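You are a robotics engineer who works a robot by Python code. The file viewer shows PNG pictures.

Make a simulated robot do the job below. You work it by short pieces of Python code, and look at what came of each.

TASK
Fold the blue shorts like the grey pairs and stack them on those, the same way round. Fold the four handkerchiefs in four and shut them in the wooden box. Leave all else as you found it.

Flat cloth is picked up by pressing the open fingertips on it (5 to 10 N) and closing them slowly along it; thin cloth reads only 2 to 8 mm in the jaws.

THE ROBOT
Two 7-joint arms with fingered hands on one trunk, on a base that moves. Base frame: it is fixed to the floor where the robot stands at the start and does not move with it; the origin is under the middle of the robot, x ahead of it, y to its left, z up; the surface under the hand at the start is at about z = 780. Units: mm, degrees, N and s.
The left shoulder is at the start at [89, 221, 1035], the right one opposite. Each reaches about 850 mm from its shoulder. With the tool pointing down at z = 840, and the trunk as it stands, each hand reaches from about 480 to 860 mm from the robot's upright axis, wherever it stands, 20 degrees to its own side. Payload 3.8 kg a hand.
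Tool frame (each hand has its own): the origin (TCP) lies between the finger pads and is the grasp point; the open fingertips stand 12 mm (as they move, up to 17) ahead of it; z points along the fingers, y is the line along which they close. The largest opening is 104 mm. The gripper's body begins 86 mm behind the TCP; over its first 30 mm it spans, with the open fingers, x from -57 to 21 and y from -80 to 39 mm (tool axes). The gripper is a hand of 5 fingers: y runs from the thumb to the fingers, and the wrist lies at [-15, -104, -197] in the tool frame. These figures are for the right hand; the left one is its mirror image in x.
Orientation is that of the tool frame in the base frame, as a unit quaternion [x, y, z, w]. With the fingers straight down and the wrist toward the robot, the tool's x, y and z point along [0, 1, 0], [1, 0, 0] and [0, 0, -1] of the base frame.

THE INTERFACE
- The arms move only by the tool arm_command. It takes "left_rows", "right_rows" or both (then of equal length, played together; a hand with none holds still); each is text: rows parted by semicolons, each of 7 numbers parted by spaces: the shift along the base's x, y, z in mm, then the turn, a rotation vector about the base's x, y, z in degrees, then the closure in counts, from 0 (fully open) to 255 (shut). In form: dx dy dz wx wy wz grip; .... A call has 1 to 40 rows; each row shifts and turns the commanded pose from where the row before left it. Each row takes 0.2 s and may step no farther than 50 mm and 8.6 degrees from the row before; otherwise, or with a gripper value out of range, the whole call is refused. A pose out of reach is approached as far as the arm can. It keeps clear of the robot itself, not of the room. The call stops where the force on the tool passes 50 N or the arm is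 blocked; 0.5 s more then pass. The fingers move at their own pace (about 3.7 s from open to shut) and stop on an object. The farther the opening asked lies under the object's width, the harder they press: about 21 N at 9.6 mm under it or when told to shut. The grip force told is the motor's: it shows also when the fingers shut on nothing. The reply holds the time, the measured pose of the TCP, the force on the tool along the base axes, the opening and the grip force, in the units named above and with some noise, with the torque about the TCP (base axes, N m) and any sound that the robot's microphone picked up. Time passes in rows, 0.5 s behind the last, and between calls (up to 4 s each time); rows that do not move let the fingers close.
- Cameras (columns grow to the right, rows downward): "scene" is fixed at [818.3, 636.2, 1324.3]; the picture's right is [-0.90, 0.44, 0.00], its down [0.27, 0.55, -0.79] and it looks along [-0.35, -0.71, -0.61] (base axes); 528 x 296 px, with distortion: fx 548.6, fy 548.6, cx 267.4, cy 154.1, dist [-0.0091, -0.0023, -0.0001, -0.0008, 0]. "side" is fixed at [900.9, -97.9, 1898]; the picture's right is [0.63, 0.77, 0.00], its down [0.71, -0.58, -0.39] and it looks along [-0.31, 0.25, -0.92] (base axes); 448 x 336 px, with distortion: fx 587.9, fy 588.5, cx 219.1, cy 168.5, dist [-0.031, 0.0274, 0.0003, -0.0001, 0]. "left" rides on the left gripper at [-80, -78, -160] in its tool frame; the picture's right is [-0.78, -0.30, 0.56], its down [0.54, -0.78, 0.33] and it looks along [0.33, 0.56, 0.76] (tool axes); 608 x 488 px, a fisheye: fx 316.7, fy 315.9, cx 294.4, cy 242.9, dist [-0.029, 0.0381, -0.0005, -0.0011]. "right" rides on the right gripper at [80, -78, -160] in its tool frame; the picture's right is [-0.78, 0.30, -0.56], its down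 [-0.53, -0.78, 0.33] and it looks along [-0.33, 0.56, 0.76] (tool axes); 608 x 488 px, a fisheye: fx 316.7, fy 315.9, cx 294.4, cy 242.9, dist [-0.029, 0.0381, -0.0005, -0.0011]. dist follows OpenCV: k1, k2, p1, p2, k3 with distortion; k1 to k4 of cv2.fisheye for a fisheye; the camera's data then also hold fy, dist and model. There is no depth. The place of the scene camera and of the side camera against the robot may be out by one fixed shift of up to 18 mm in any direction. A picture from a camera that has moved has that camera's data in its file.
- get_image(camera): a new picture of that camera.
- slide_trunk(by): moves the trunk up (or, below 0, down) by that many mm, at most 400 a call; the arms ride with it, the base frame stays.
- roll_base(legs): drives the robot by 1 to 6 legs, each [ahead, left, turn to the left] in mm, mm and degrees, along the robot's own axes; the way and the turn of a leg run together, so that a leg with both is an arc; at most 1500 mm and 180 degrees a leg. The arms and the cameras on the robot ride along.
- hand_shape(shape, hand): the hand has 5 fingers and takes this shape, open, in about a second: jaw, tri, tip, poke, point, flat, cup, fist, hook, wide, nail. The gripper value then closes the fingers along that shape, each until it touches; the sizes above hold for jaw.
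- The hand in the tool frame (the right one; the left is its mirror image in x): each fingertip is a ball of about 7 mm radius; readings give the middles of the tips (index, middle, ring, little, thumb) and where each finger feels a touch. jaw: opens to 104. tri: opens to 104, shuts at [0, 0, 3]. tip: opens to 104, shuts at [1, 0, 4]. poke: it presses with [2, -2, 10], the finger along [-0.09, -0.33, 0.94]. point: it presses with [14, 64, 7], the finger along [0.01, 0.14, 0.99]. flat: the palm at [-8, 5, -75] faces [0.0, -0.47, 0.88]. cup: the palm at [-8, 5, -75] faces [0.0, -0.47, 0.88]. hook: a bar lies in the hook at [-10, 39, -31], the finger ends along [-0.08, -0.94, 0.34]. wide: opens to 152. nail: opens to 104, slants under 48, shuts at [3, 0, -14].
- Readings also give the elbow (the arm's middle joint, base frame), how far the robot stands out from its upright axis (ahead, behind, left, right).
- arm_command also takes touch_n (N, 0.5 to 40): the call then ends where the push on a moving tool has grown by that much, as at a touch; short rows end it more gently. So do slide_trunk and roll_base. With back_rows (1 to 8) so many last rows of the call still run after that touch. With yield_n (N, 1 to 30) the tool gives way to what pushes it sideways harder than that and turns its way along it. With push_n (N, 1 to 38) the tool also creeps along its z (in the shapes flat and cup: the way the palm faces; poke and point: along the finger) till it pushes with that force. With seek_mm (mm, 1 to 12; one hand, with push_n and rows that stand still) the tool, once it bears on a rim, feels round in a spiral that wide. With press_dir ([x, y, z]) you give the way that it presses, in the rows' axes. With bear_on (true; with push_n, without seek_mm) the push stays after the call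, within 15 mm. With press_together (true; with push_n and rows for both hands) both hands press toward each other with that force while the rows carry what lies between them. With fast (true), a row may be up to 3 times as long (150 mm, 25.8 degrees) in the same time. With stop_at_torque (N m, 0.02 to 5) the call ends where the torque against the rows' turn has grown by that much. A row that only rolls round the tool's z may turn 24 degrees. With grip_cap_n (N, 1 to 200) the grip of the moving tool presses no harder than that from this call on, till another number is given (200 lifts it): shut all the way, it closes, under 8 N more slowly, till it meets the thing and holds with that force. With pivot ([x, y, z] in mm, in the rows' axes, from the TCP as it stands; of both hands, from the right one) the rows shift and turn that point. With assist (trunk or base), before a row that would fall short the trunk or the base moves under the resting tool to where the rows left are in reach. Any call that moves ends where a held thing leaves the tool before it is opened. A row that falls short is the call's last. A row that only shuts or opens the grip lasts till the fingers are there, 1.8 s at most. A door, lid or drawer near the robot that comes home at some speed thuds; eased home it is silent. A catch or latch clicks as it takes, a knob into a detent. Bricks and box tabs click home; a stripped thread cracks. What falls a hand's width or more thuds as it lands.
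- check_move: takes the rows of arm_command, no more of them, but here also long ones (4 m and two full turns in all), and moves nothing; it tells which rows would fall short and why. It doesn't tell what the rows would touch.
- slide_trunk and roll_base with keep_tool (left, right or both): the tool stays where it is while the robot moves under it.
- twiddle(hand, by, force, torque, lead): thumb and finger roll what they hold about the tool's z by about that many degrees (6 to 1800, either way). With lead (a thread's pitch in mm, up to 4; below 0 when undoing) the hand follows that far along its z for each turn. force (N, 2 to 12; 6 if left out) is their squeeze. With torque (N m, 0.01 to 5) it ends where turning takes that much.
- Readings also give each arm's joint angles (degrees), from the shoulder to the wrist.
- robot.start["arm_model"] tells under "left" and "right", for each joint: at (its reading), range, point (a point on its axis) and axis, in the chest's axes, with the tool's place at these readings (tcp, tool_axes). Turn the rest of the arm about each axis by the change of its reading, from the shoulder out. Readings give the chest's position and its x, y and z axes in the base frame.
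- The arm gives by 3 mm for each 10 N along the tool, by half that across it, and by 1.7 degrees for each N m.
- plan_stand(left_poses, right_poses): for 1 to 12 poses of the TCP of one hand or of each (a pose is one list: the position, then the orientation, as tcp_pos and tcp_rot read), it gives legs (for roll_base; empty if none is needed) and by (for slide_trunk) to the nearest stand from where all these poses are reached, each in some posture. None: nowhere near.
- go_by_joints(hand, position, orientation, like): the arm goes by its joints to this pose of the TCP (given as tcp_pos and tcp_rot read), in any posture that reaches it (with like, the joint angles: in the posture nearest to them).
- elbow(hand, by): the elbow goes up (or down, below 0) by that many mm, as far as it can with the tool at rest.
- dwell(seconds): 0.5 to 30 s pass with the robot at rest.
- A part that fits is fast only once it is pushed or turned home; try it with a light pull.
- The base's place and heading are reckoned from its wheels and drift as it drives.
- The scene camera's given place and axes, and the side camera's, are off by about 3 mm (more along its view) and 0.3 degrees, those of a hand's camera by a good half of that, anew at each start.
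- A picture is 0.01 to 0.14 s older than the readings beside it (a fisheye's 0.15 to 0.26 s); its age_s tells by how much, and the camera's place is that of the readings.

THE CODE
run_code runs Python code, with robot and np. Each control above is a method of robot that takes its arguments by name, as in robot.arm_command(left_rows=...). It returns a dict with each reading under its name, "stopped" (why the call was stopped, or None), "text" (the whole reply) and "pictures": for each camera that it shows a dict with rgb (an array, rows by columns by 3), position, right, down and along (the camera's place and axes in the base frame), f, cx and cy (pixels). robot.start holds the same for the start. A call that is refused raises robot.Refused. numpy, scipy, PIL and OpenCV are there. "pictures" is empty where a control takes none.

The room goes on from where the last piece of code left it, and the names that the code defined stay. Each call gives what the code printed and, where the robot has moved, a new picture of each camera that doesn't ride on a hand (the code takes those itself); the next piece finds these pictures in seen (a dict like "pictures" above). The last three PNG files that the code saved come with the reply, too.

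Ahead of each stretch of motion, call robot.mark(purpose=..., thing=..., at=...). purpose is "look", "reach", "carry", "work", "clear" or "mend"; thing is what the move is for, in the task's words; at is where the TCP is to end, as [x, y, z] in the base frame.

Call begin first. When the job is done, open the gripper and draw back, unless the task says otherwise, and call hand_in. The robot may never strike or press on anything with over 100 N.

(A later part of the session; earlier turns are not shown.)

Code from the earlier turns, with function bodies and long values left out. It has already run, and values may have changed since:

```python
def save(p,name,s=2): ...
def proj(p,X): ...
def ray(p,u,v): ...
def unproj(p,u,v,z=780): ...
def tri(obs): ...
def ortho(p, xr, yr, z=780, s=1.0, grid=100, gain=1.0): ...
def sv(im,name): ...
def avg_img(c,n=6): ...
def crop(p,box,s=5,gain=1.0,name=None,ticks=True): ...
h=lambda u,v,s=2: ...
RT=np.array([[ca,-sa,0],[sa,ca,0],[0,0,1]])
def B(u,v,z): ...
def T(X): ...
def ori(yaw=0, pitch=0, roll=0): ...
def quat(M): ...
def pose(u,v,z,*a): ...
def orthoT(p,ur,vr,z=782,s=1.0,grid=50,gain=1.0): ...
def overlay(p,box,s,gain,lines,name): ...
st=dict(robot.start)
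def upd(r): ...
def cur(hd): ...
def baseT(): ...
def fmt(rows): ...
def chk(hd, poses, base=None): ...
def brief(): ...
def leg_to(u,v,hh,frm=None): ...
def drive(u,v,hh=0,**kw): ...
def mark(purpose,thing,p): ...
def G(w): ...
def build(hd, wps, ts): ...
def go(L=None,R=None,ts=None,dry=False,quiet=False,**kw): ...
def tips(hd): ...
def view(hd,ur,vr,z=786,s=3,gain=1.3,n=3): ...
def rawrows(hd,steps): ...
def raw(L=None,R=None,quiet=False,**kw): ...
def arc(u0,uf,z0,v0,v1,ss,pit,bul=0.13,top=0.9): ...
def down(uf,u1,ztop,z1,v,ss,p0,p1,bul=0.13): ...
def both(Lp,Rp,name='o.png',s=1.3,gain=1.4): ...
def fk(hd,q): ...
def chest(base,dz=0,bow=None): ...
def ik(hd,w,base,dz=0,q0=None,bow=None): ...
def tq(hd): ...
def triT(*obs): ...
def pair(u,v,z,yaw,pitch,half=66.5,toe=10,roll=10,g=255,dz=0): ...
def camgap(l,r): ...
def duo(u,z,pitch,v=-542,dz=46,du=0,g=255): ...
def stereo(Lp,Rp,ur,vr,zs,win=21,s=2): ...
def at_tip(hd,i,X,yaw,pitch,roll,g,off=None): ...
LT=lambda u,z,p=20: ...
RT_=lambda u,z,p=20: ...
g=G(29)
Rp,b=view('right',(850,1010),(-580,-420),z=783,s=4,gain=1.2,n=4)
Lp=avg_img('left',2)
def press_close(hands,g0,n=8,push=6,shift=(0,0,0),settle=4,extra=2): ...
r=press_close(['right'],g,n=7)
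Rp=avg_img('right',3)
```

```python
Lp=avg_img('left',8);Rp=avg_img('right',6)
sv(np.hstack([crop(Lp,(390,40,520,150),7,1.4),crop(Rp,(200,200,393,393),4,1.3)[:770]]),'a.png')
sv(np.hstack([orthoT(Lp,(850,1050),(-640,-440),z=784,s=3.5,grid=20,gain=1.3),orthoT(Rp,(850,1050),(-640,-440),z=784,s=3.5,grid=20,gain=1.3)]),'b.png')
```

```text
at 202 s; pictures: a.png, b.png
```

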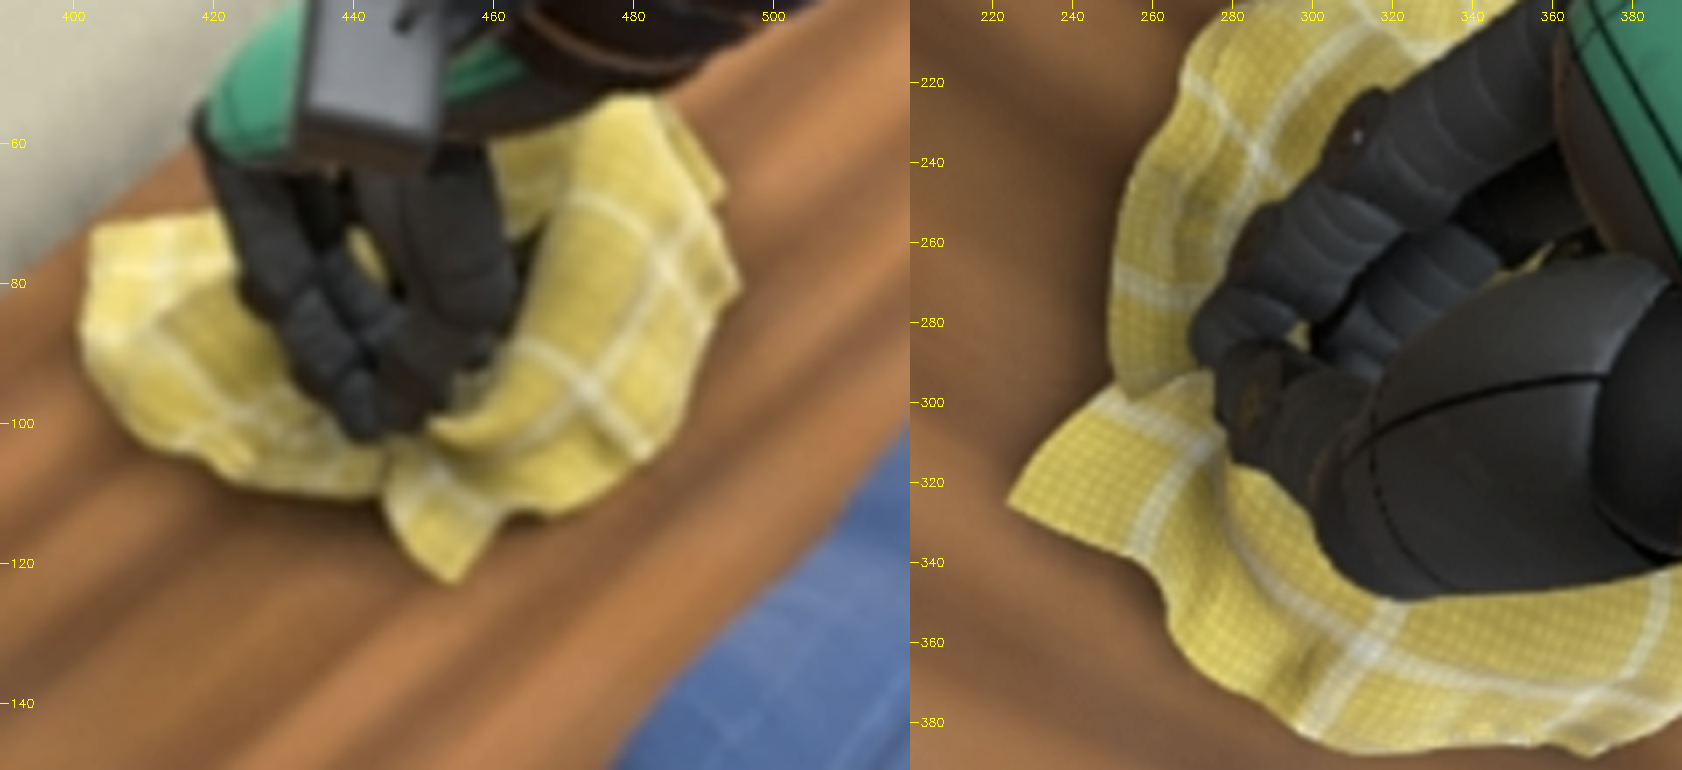

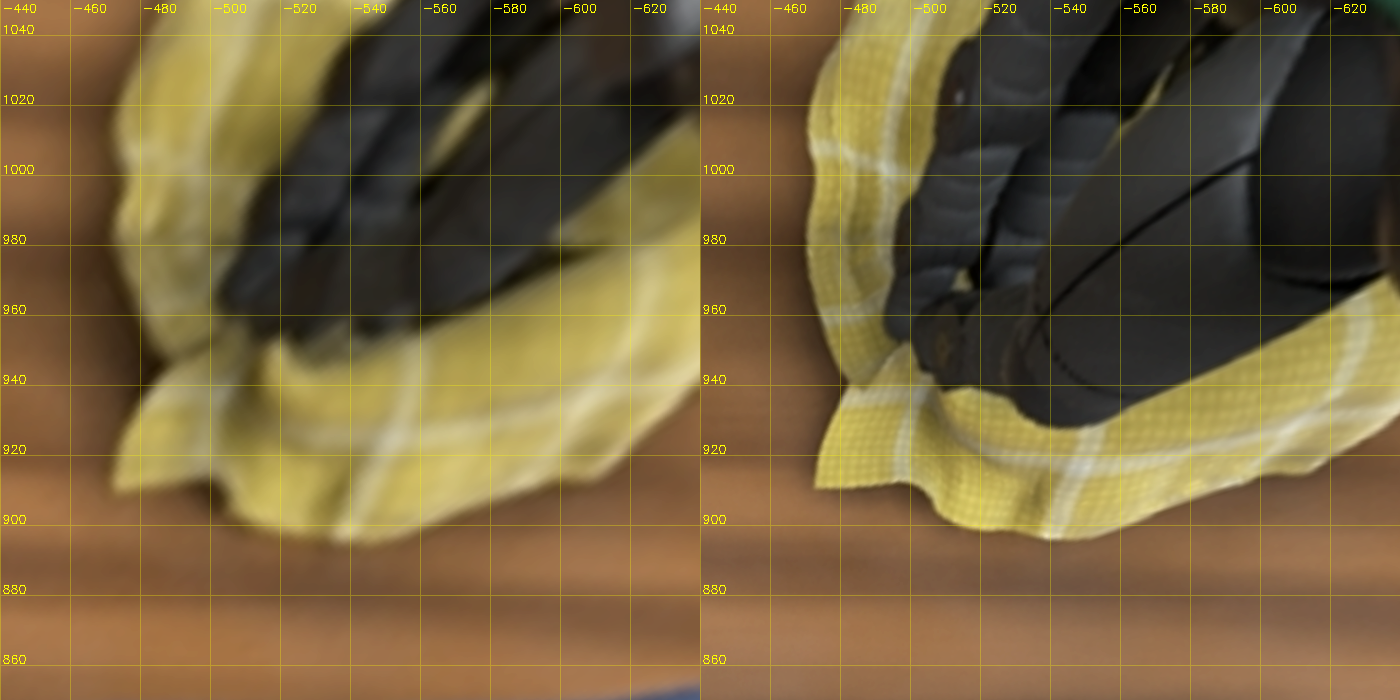

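```python
ZERO={}
def zero(*hands):
    for hd in hands: ZERO[hd]=(np.array(st[hd+'_wrist_force']),np.array(st[hd+'_wrist_torque']))
def tq(hd):
    p,M=cur(hd); f0,q0=ZERO.get(hd,(0,0)); F=M.T@(np.array(st[hd+'_wrist_force'])-f0); Q=M.T@(np.array(st[hd+'_wrist_torque'])-q0)*1000
    return 'Fz=%.1f Fy=%.1f bears at y=%.0f x=%.0f touch=%s'%(F[2],F[1],(Q[0]+12*F[1])/F[2],-(Q[1]-12*F[0])/F[2],st.get(hd+'_touch')) if abs(F[2])>1 else 'no force'
_upd=upd
def upd(r):
    for k in('left_touch','right_touch'): st.pop(k,None)
    return _upd(r)
g=G(42)
mark('mend','yellow handkerchief',(933,-490,795))
go(R=[(931,-492,819,0,1,0,g),(933,-490,815,0,0,0,g),(933,-490,801,0,0,0,g)],ts=[6,8,11]); zero('right')
r=raw(R=[(0,0,0,g)]*5,push_n=8,press_dir=[0,0,-1]); print(tq('right'),st['right_fingertips'])
Rp=avg_img('right',3);crop(Rp,(190,190,410,400),4,1.4,'a.png')
```

```text
t204.5 base[ 189.5 -246.2    0.3] l: p[ 721.4 -148.3  999.1] F[-0.2  0.1  0.1] w71.8 gf0.0 | r: p[ 933.  -489.3  800.3] F[0.3 0.  0.6] w39.7 gf0.0  
t206.0 base[ 189.5 -246.2    0.3] l: p[ 720.5 -148.2  999.5] F[0.  0.  0.1] w71.8 gf0.1 | r: p[ 933.1 -489.9  795.6] F[-0.1 -0.2  8.2] w42.1 gf0.0  
Fz=-7.6 Fy=-0.3 bears at y=12 x=3 touch=None [[5.5, 27.5, 3.7], [-11.2, 27.9, 4.6], [-28.0, 29.1, -0.7], [-42.7, 30.2, -12.4], [-0.3, -28.2, 3.2]]
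at 206 s; pictures: scene, side, a.png
```

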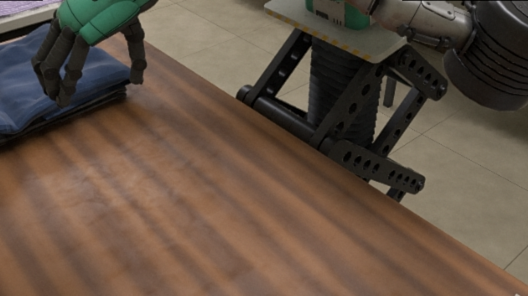

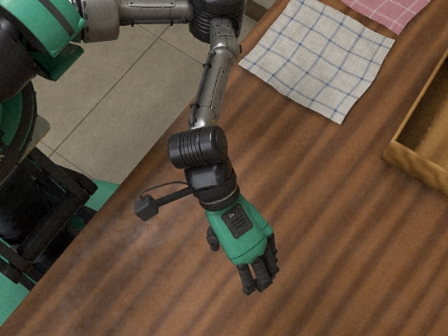

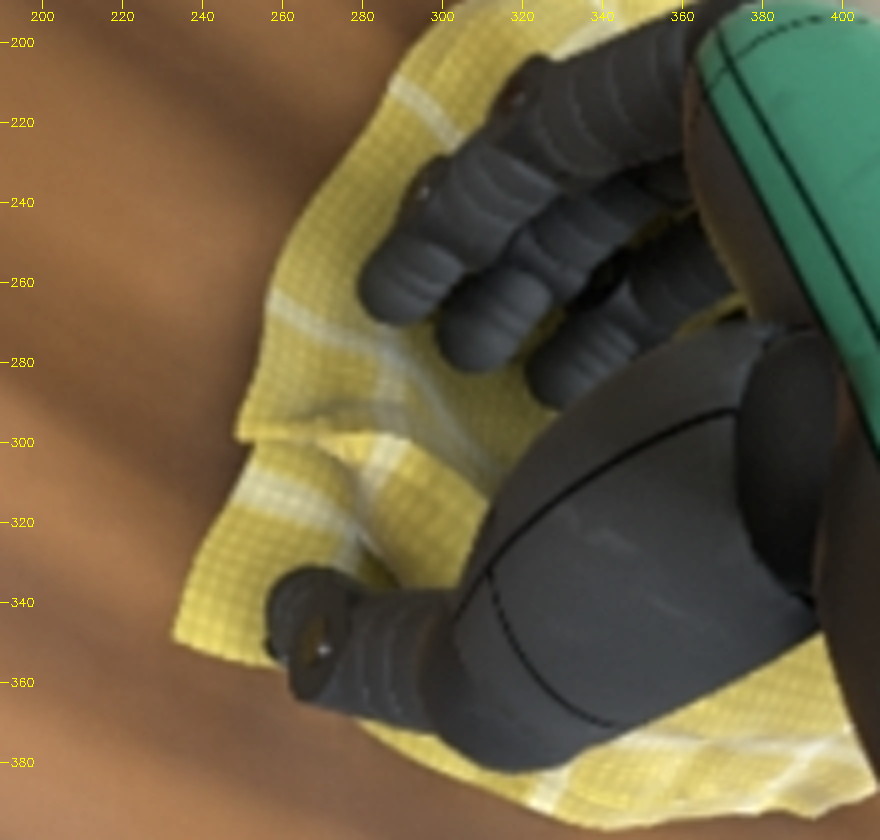

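```python
mark('work','yellow handkerchief',(933,-490,795))
gs=np.linspace(g,255,10)[1:]
r=raw(R=[(0,0,0,x) for x in gs]+[(0,0,0,255)]*2,push_n=8,press_dir=[0,0,-1])
Ra=avg_img('right',2)
mark('carry','yellow handkerchief',(930,-480,850))
raw(R=[(0,0,8,255),(0,2,16,255),(0,4,22,255),(0,4,15,255)])
Rp=avg_img('right',3);sv(np.hstack([crop(Ra,(190,190,410,400),3.5,1.4),crop(Rp,(190,190,410,400),3.5,1.4)]),'a.png')
```

```text
t209.1 base[ 189.5 -246.2    0.3] l: p[ 720.4 -148.1  999.7] F[-0.2 -0.3  0.4] w71.8 gf0.1 | r: p[ 934.  -489.3  794.7] F[ 0.4 -0.1  8.5] w10.0 gf21.1  
t210.4 base[ 189.5 -246.2    0.3] l: p[ 721.3 -148.2  999.5] F[0.  0.1 0.1] w71.8 gf0.1 | r: p[ 932.4 -479.5  850.7] F[ 0.2 -0.1  0.3] w5.4 gf20.9
at 211 s; pictures: scene, side, a.png
```

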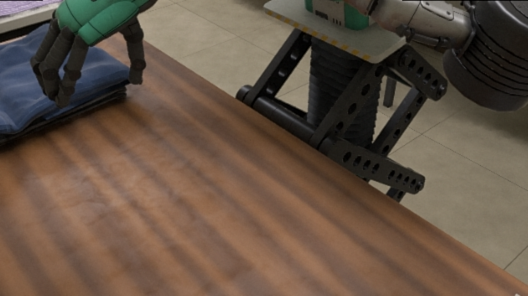

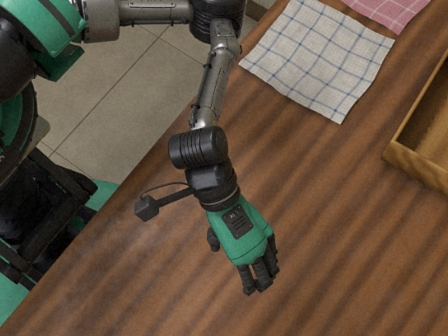

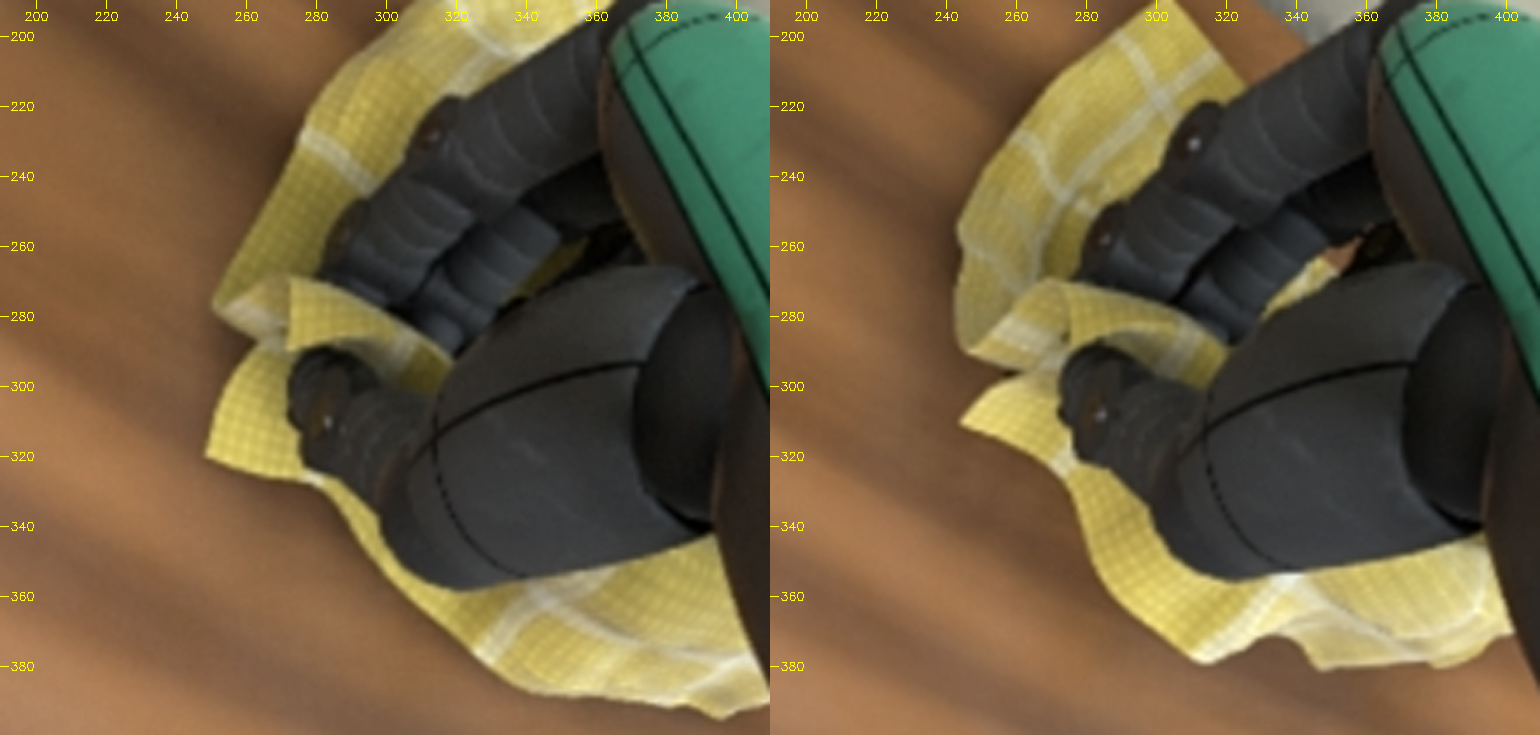

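```python
mark('carry','yellow handkerchief',(770,-110,1170))
Rw=[(925,-450,1000,0,8,0,255),(880,-380,1130,0,18,0,255),(780,-320,1170,0,22,0,255)]
Lw=[(715,-120,1000,-20,5,-12,G(70)),(710,-80,1005,-28,8,-22,G(70)),(700,-60,1010,-35,10,-28,G(70))]
go(L=Lw,R=Rw,ts=[5,10,15])
r=drive(190,-30,0)
r=upd(robot.dwell(seconds=0.5))
Lp=avg_img('left',4);Rp=avg_img('right',4);both(Lp,Rp,gain=1.2)
Sp=avg_img('side',4);Cp=avg_img('scene',4);save(Sp,'a.png',2.5);save(Cp,'b.png',2.5)
```

```text
t214.2 base[ 189.5 -246.2    0.3] l: p[ 700.2  -60.4 1010.3] F[-0.8 -0.3  0.2] w71.8 gf0.1 | r: p[ 780.3 -320.9 1169.4] F[ 0.2 -0.1  0.1] w3.8 gf21.0  
t217.1 base[194.6 -30.3  -0.9] l: p[ 705.9  145.6 1010.2] F[-1.  -0.6  0.1] w71.8 gf0.0 | r: p[ 781.7 -116.  1169.4] F[ 0.2 -0.1  0.5] w3.8 gf20.6
at 222 s; pictures: scene, side, o.png, a.png, b.png
```

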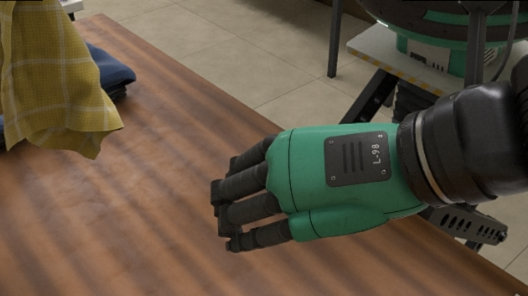

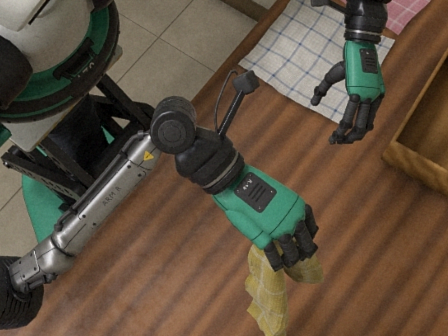

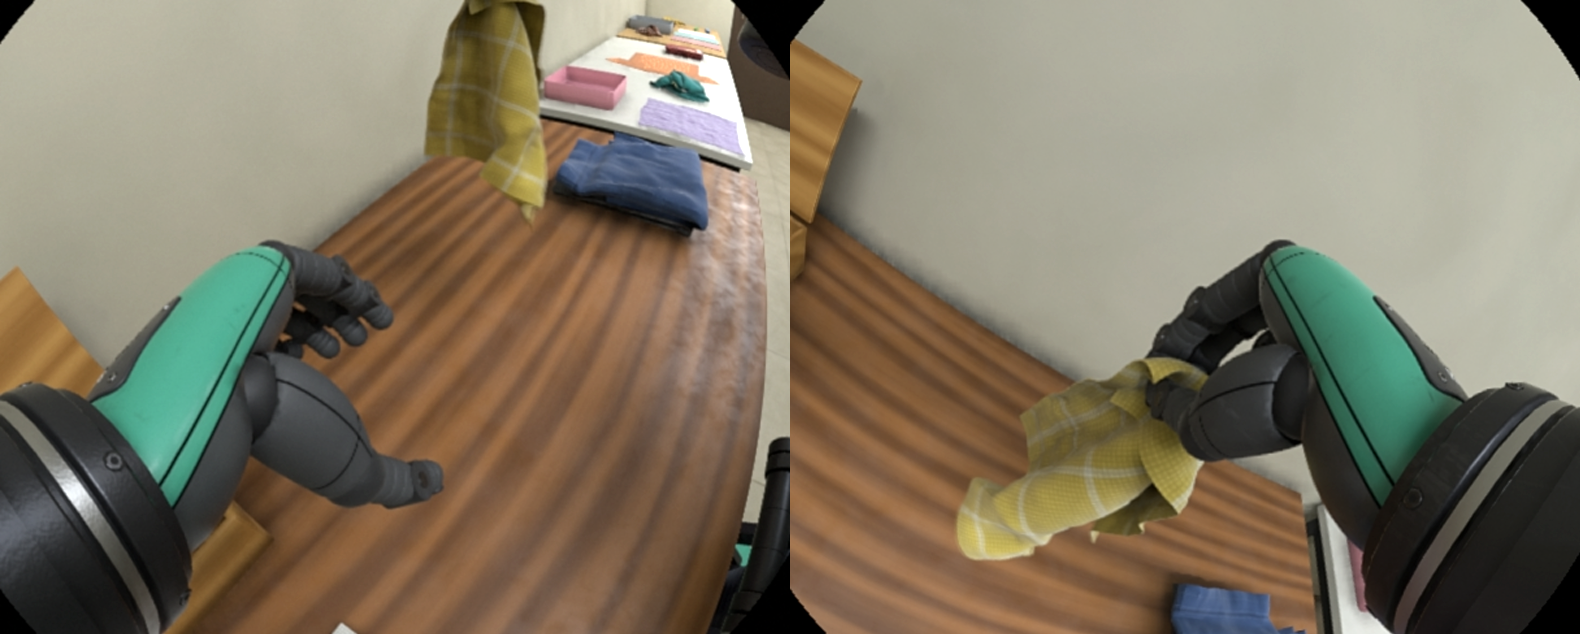

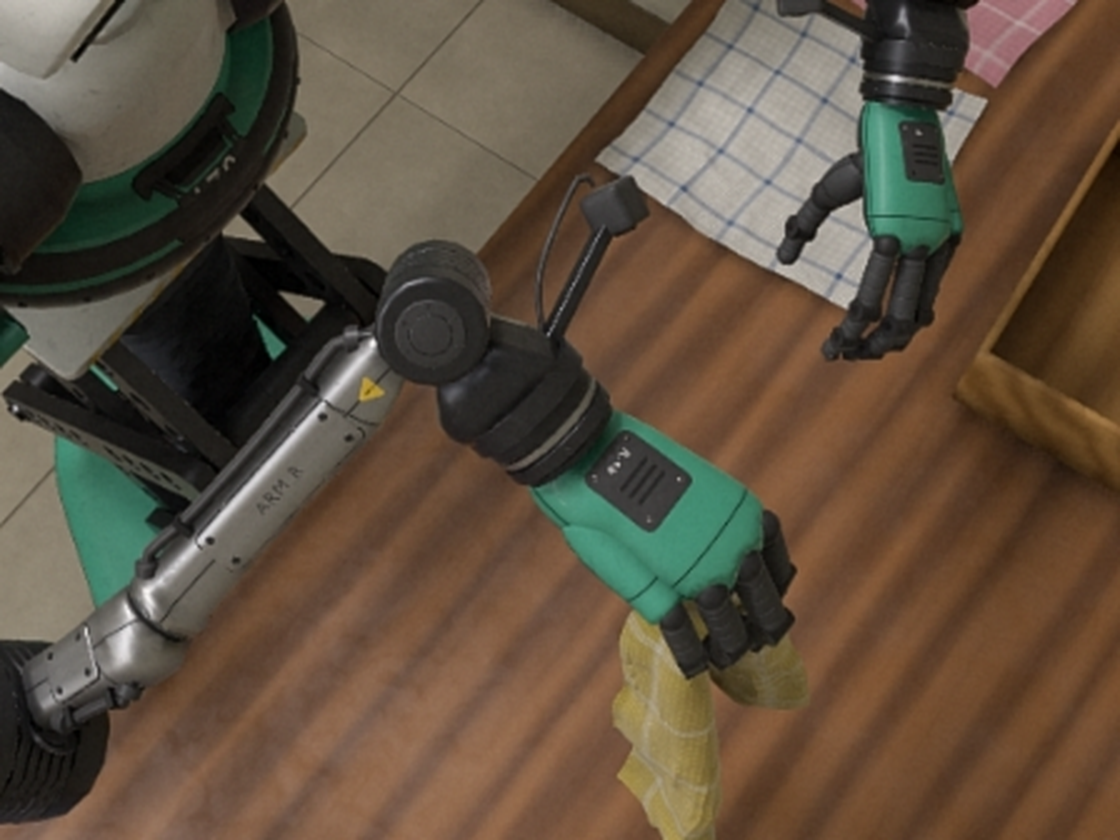

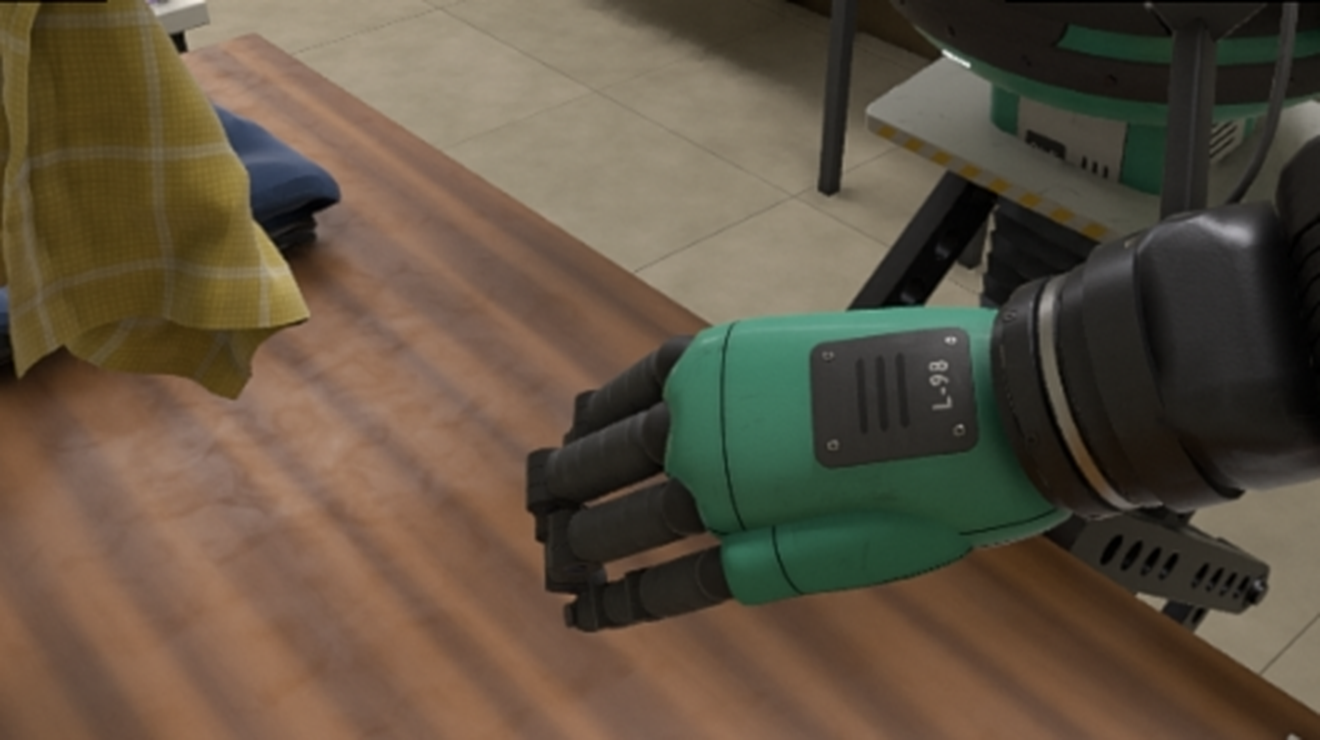

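```python
Lp=avg_img('left',8);Rp=avg_img('right',8)
sv(np.hstack([crop(Lp,(310,0,440,180),5,1.6),crop(Rp,(115,260,335,440),5,1.5)]),'a.png')
crop(Sp,(230,230,340,336),7,1.7,'b.png')
```

```text
at 222 s; pictures: a.png, b.png
```

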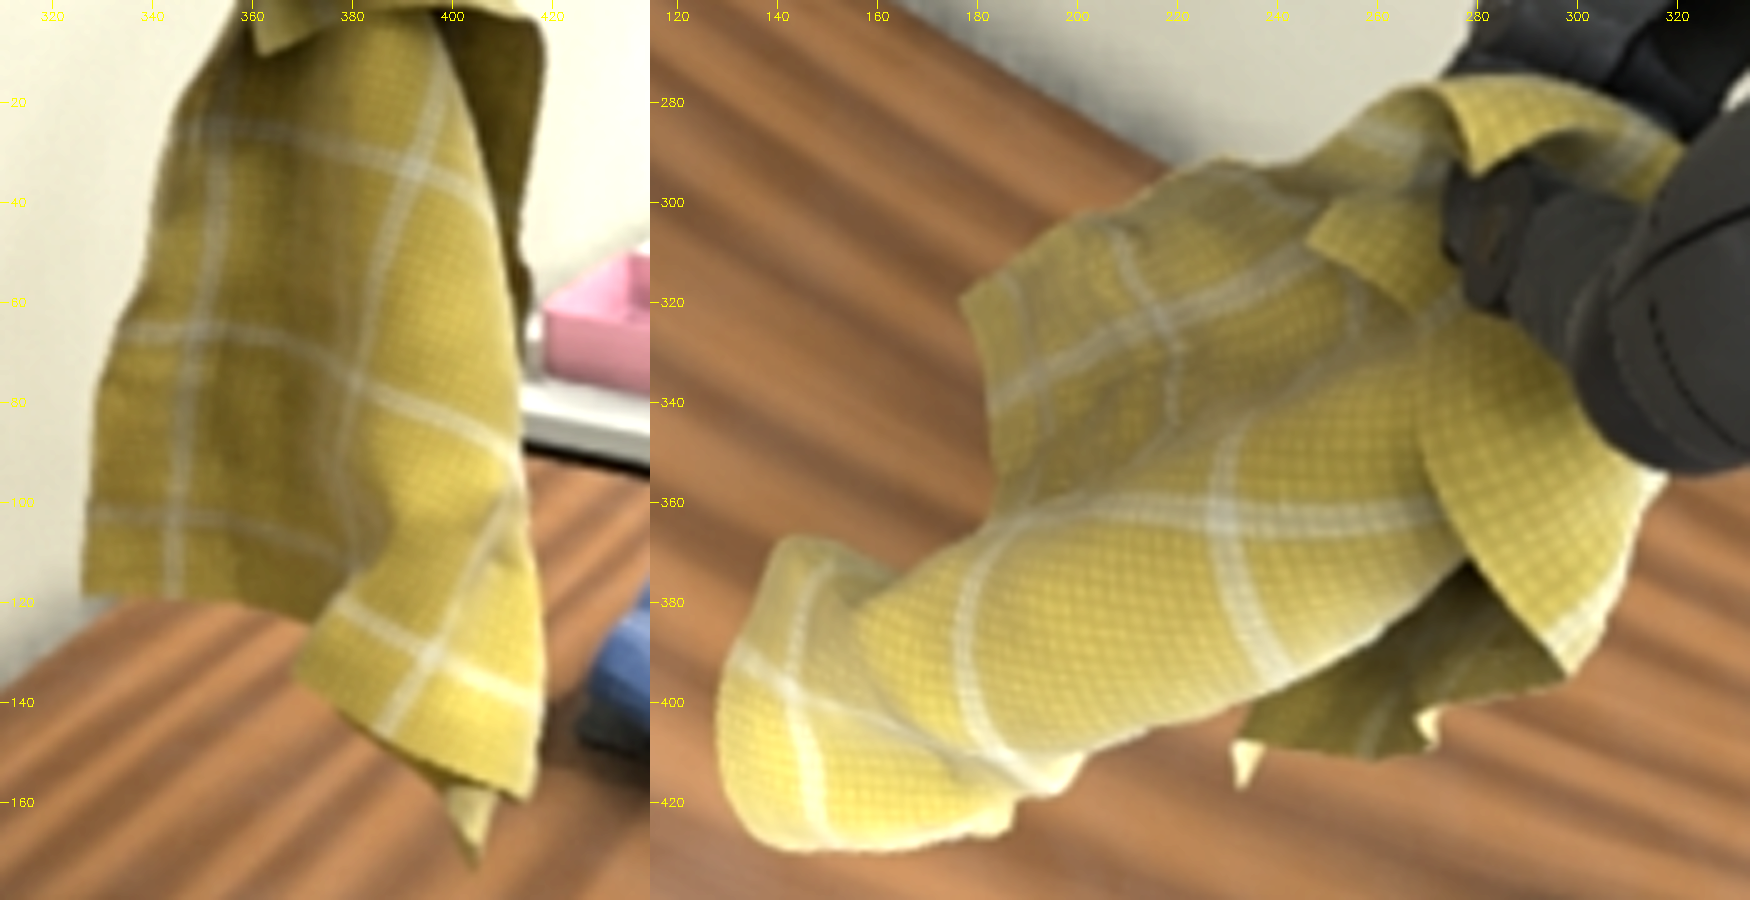

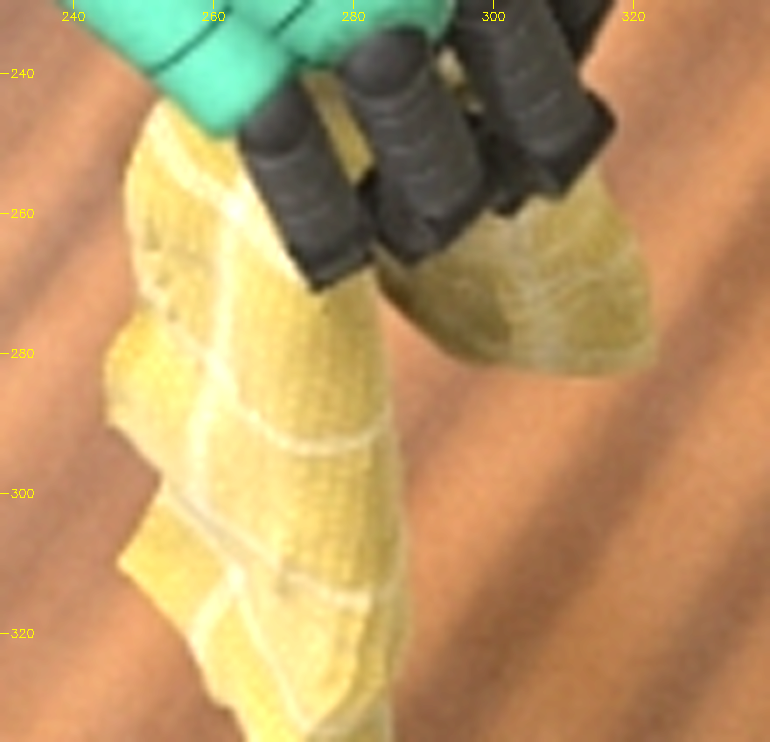

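```python
for nm,o in dict(D=((326,118),(176.5,319.5)),x1=((345,103),(192,336)),x2=((349,66),(218,323)),e1=((327.5,103),(187,315)),e2=((333,67),(207,304)),b1=((344,119),(183,341))).items():
    print(nm,triT((Lp,*o[0]),(Rp,*o[1])))
print('C',triT((Lp,405,173),(Cp,95,159)),'B',triT((Rp,233,417),(Sp,246.5,310)))
```

```text
D (array([ 847.3,  -89.9, 1000.4]), array([1.1, 1.1]))
x1 (array([ 827. , -107.6, 1017.5]), array([0.8, 0.8]))
x2 (array([ 819.7, -113.6, 1067.1]), array([1.7, 1.7]))
e1 (array([ 845.3,  -94.8, 1020.3]), array([1.3, 1.3]))
e2 (array([ 831.6,  -97.6, 1069.5]), array([1.4, 1.4]))
b1 (array([ 830.3, -106. ,  994.4]), array([0.8, 0.8]))
C (array([ 760.2, -147.3,  896.8]), array([5.4, 5.4])) B (array([ 780.5, -177.9,  989.8]), array([11., 11.]))
at 222 s; pictures: none, as the robot has not moved
```

```python
g=G(45)
mark('reach','yellow handkerchief',(792,0,1024))
go(L=(792,0,1024,8,0,-75,g),R=(782,-116,1169,55,20,0,255),ts=13)
r=upd(robot.dwell(seconds=0.5))
Lp=avg_img('left',5);Rp=avg_img('right',5);both(Lp,Rp,gain=1.3)
Sp=avg_img('side',4);Cp=avg_img('scene',4)
```

```text
t225.0 base[194.6 -30.3  -0.9] l: p[ 792.1    0.8 1024. ] F[-1.6 -2.3 -1.2] w44.6 gf0.0 | r: p[ 781.6 -115.2 1169.7] F[-0.2  0.1  0.3] w3.5 gf20.2
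at 226 s; pictures: scene, side, o.png
```

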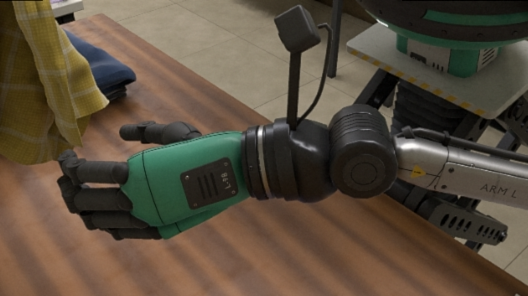

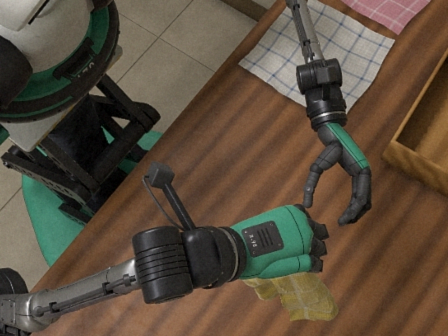

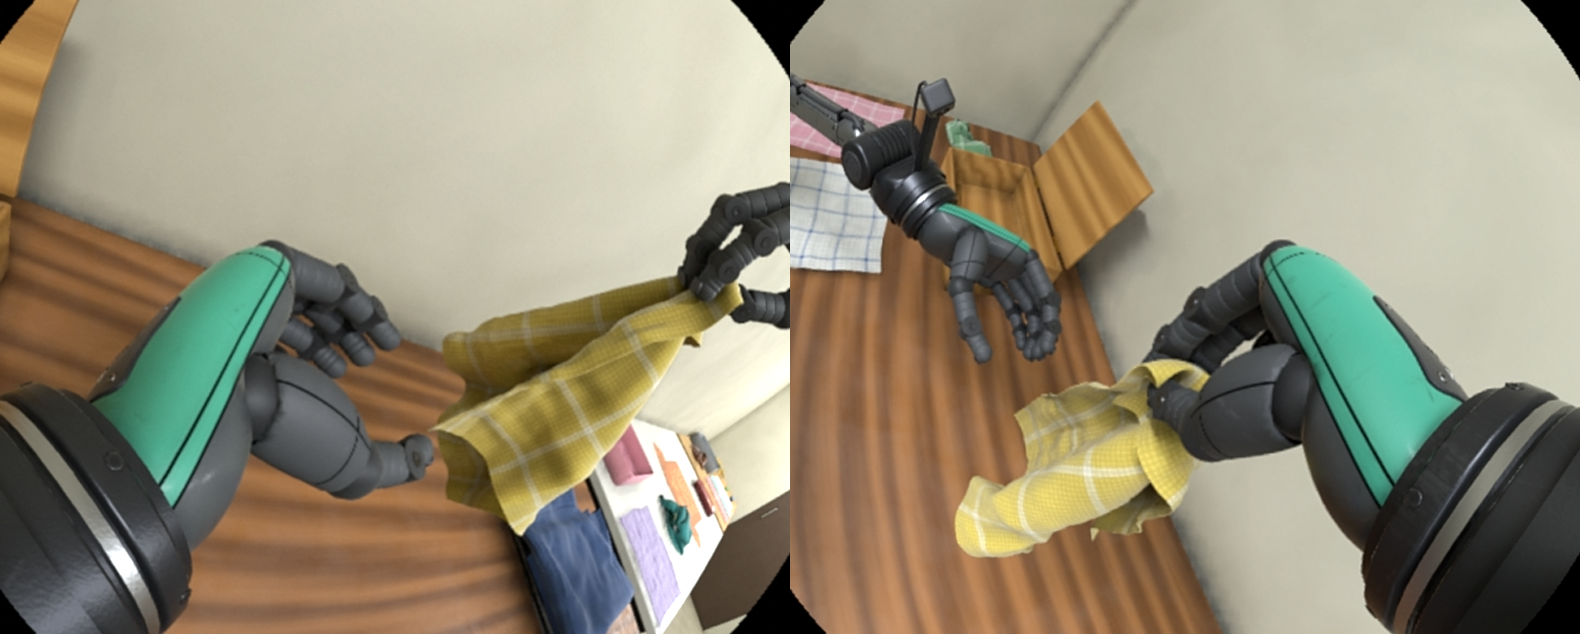

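```python
def intool(hd,X):
    p,M=cur(hd); return (RT.T@M).T@(np.array(X)-p)
def fromtool(hd,x):
    p,M=cur(hd); return p+RT.T@M@np.array(x,float)
X,e=triT((Lp,332.5,331),(Rp,173,319)); print(X,e,intool('left',X))
sv(np.hstack([crop(Lp,(280,220,480,420),4,1.5),crop(Rp,(115,240,315,440),4,1.5)]),'a.png')
```

```text
[ 788.8  -50.6 1001.6] [0.8 0.8] [  9.6 -10.1  53.5]
at 226 s; pictures: a.png
```

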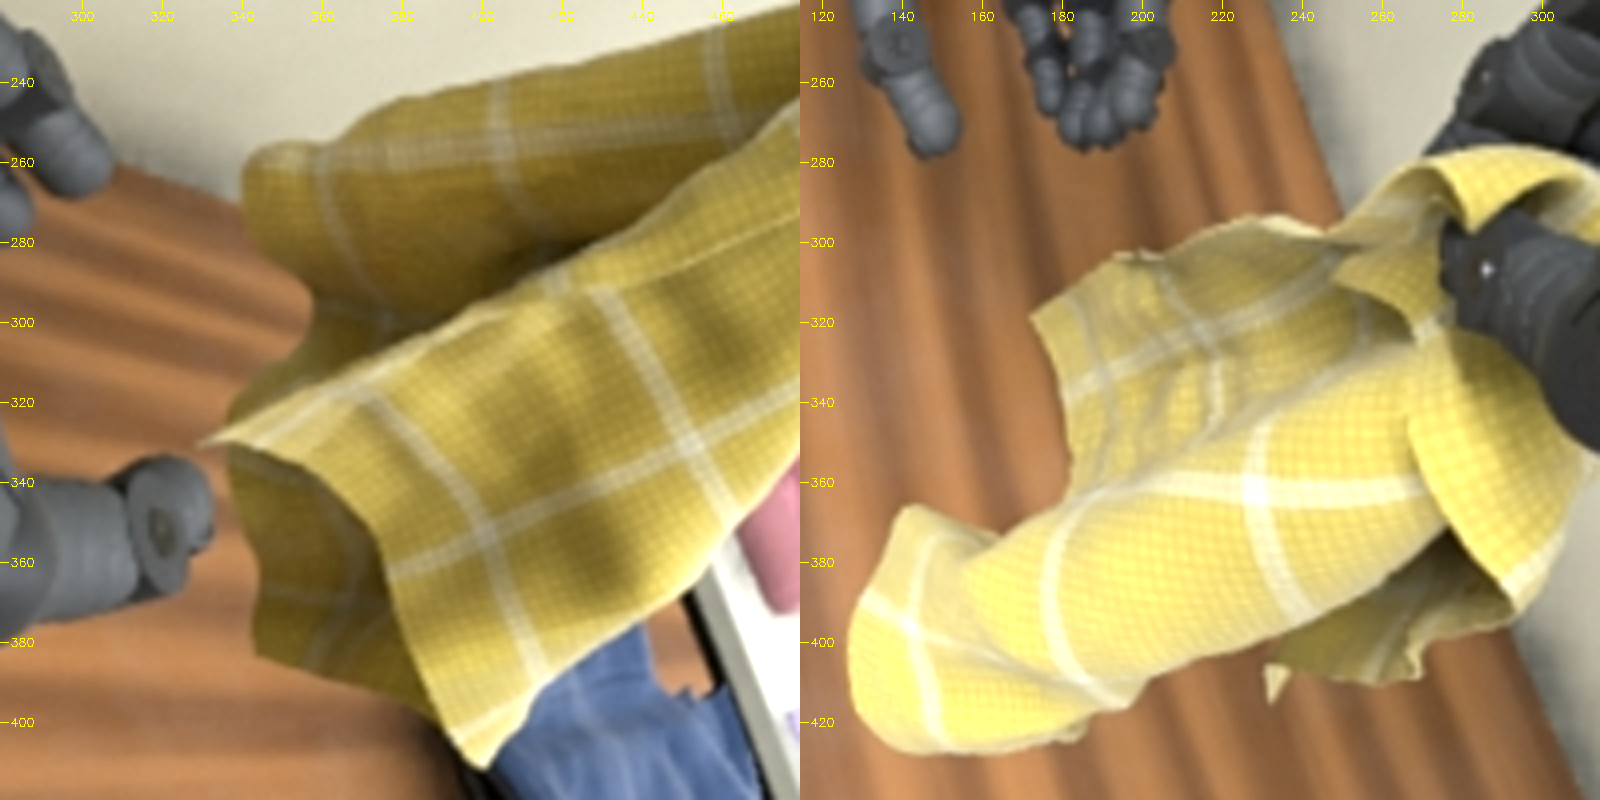

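```python
q=fromtool('left',(-8,-8,68)); print(q)
mark('reach','yellow handkerchief',q)
go(L=[(*q,8,0,-75,G(34)),(*q,8,0,-75,255),(*q,8,0,-75,255)],ts=[5,12,14])
La=avg_img('left',2)
assert st['left_width']>1.2
mark('work','yellow handkerchief',(790,10,1175))
Lw=[(790,-10,1060,4,5,-52,255),(790,20,1130,0,10,-30,255),(790,10,1178,0,12,-12,255)]
Rw=[(784,-150,1125,36,14,20,255),(787,-130,1055,16,6,46,255),(790,-75,1018,-4,0,70,255)]
print([(round(camgap(l,r_)),round(np.linalg.norm(np.array(l[:3])-r_[:3]))) for l,r_ in zip(Lw,Rw)])
crop(La,(190,190,450,430),3.5,1.4,'a.png')
go(L=Lw,R=Rw,ts=[5,10,15],dry=True)
```

```text
[ 793.4  -68.6 1014.8]
t232.2 base[194.6 -30.3  -0.9] l: p[ 793.3  -68.5 1014.5] F[-1.6 -2.1 -0.5] w0.0 gf20.9 | r: p[ 781.6 -115.5 1169.6] F[-0.   0.3 -0.4] w3.5 gf21.3  
Traceback (most recent call last):
  File "code71", line 6, in <module>
    assert st['left_width']>1.2
           ^^^^^^^^^^^^^^^^^^^^
AssertionError
at 233 s; pictures: scene, side
```

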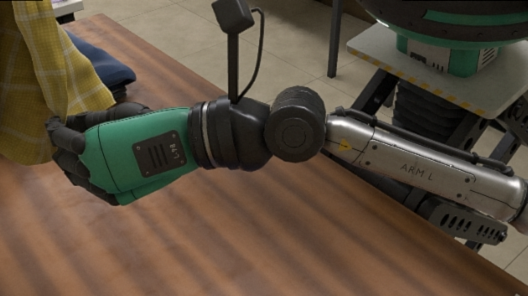

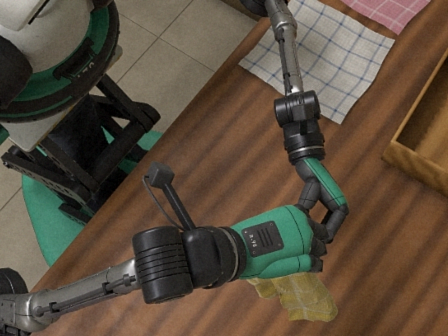

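```python
Lp=avg_img('left',5);Rp=avg_img('right',5)
sv(np.hstack([crop(Lp,(220,200,440,420),3.6,1.5),crop(Rp,(115,220,335,440),3.6,1.5)]),'a.png');print(st['text'])
```

```text
t: 232.2
left_tcp_pos: [784.9, 133.7, 1014.5]
left_tcp_rot: [0.439, 0.661, -0.341, 0.504]
left_wrist_force: [-1.0, -2.4, -0.5]
left_mean force: [-1.06, -2.31, -0.92]
left_wrist_torque: [-0.1, -0.16, 0.34]
left_width: 0.0
left_gripper_force: 20.9
left_shape: jaw
left_fingertips: [[-2.9, 8.0, 4.3], [13.0, -1.1, 3.0], [27.1, -1.0, -0.3], [42.3, 2.0, -12.3], [0.0, -1.1, 0.9]]
left_joint angles: [57.2, 38.1, -51.6, 105.7, 42.8, -29.4, 98.7]
left_elbow: [348.0, 451.8, 977.2]
right_tcp_pos: [785.5, 85.3, 1169.6]
right_tcp_rot: [0.175, 0.968, 0.174, 0.032]
right_wrist_force: [-0.1, 0.3, -0.4]
right_mean force: [-0.09, 0.12, 0.18]
right_wrist_torque: [-0.05, 0.02, -0.01]
right_width: 3.5
right_gripper_force: 21.3
right_shape: jaw
right_fingertips: [[6.5, 10.1, 3.5], [-12.4, 9.2, 3.6], [-28.1, 4.2, 0.2], [-42.6, 6.6, -11.4], [-1.9, -1.6, -0.1]]
right_joint angles: [90.5, 36.5, -43.3, 87.9, 88.8, -74.0, -9.1]
right_elbow: [582.0, -274.8, 1110.0]
left joints allow a turn about the tool's z of: [360.0, -150.0]
trunk travel left (down, up): [-206.0, 250.0]
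robot x, y, heading: [196.0, 19.7, 13.7]
stands out: [640.0, 390.0, 460.0, 460.0]
chest position: [213.6, 24.2, 1133.1]
chest axes: [[0.958, 0.2353, -0.1637], [-0.2385, 0.9711, 0.0], [0.159, 0.039, 0.9865]]
at 233 s; pictures: a.png
```

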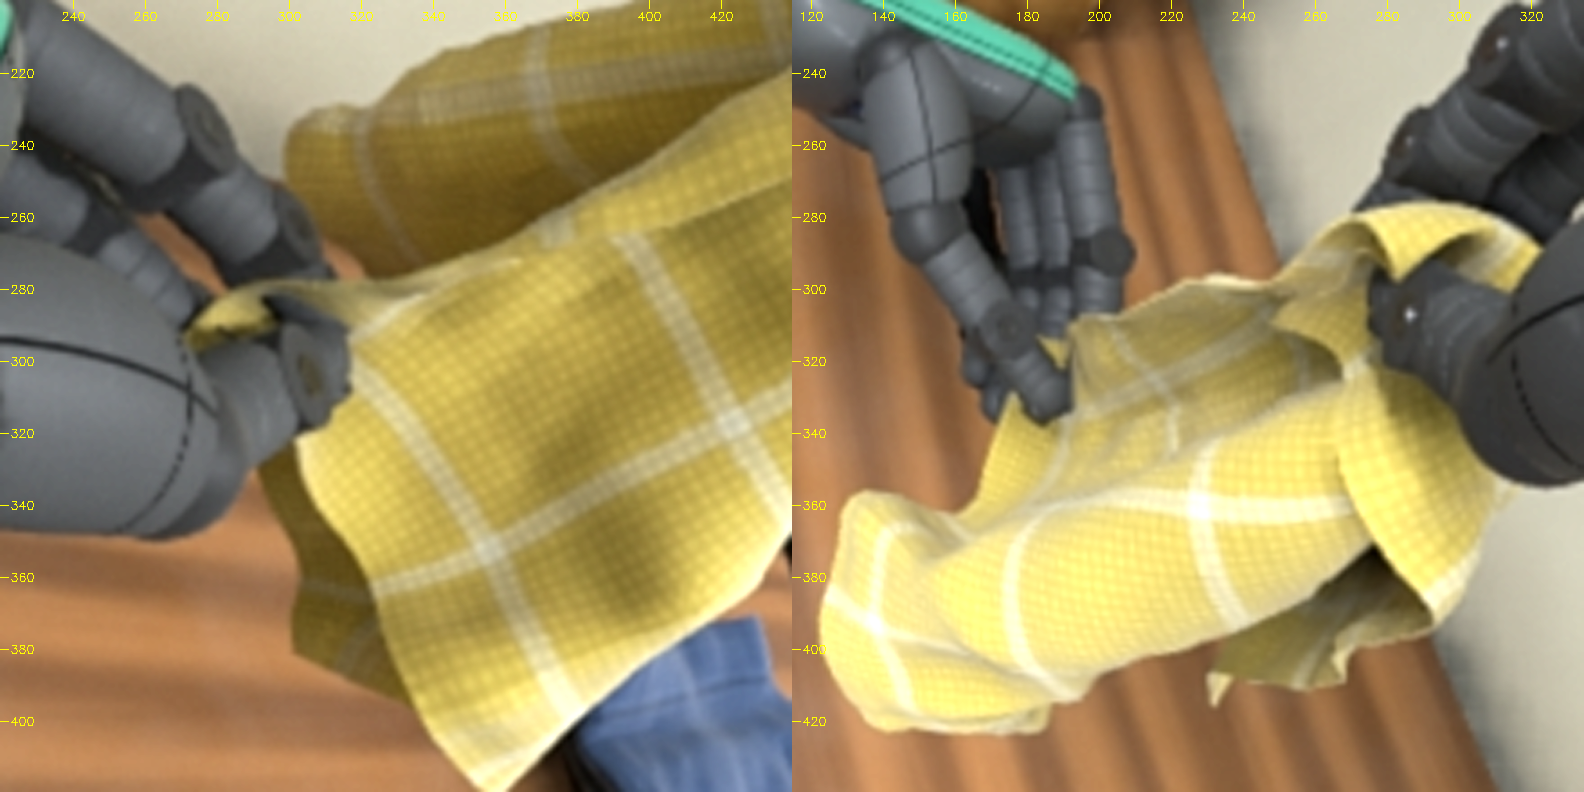

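```python
mark('work','yellow handkerchief',(790,10,1175))
Lw=[(790,-10,1060,4,5,-52,255),(790,20,1130,0,10,-30,255),(790,10,1178,0,12,-12,255)]
Rw=[(784,-135,1130,36,14,20,255),(787,-125,1062,16,6,46,255),(790,-75,1030,-4,0,70,255)]
print([(round(camgap(l,r_)),round(np.linalg.norm(np.array(l[:3])-r_[:3]))) for l,r_ in zip(Lw,Rw)])
go(L=Lw,R=Rw,ts=[5,10,15])
Lp=avg_img('left',4);Rp=avg_img('right',4);both(Lp,Rp,gain=1.3)
```

```text
[(259, 143), (251, 160), (234, 171)]
t236.1 base[194.6 -30.3  -0.9] l: p[ 789.4    9.5 1174.1] F[-0.2 -2.8 -7.2] w0.0 gf20.8 | r: p[ 789.9  -74.7 1033.8] F[-0.1  2.8  7.4] w3.2 gf21.4
at 241 s; pictures: scene, side, o.png
```

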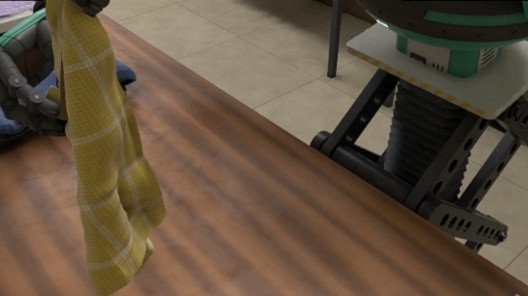

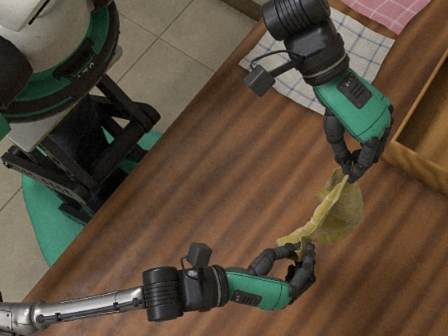

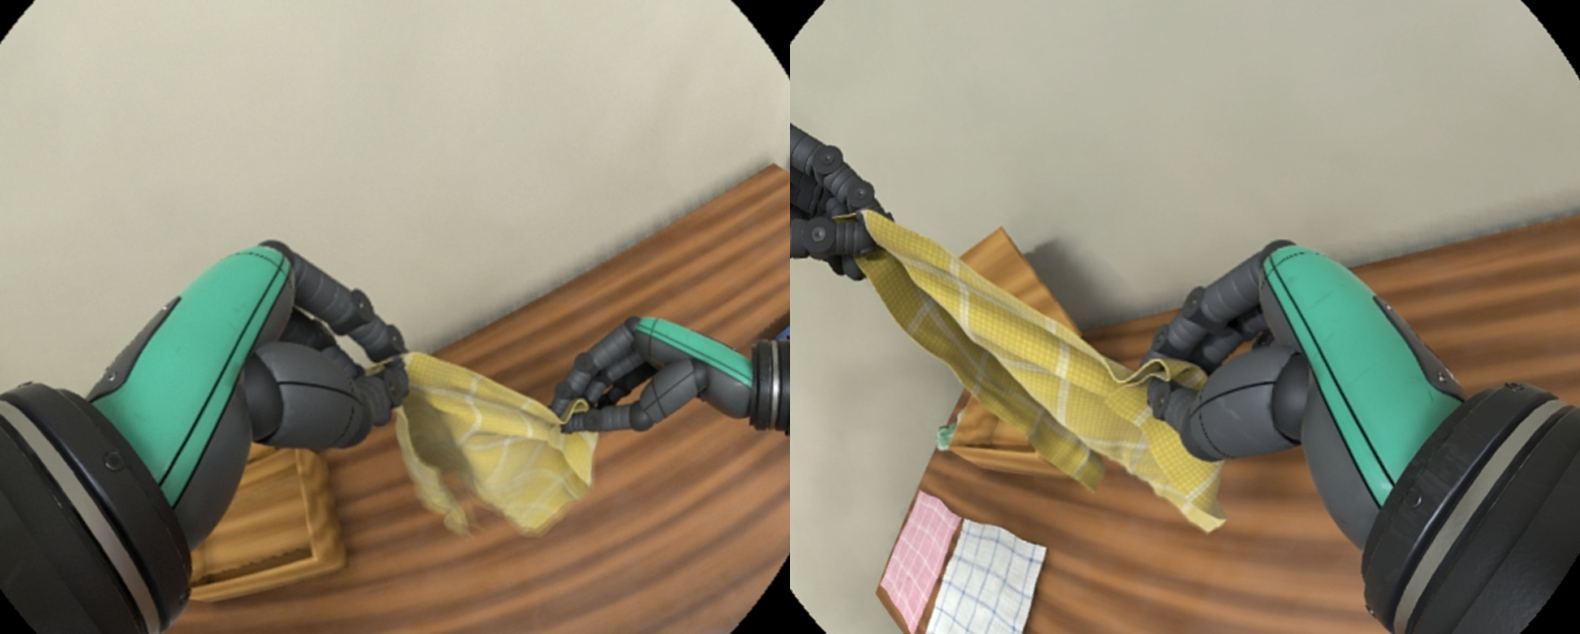

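```python
g=G(50)
mark('work','yellow handkerchief',(790,-125,965))
go(R=[(790,-70,1040,-4,0,70,G(14)),(790,-80,1030,-4,0,72,g),(790,-115,995,-6,0,75,g),(790,-125,965,-8,0,75,g)],ts=[3,9,12,14])
r=upd(robot.dwell(seconds=1.0))
Lp=avg_img('left',4);Rp=avg_img('right',4);both(Lp,Rp,gain=1.3)
Sp=avg_img('side',4);Cp=avg_img('scene',4);save(Cp,'b.png',2.5)
```

```text
t245.7 base[194.6 -30.3  -0.9] l: p[ 790.    10.2 1177.3] F[-0.8  0.1 -0.5] w0.0 gf21.2 | r: p[ 789.6 -126.7  960.7] F[-0.  -0.1  0.2] w48.6 gf0.1
at 248 s; pictures: scene, side, o.png, b.png
```

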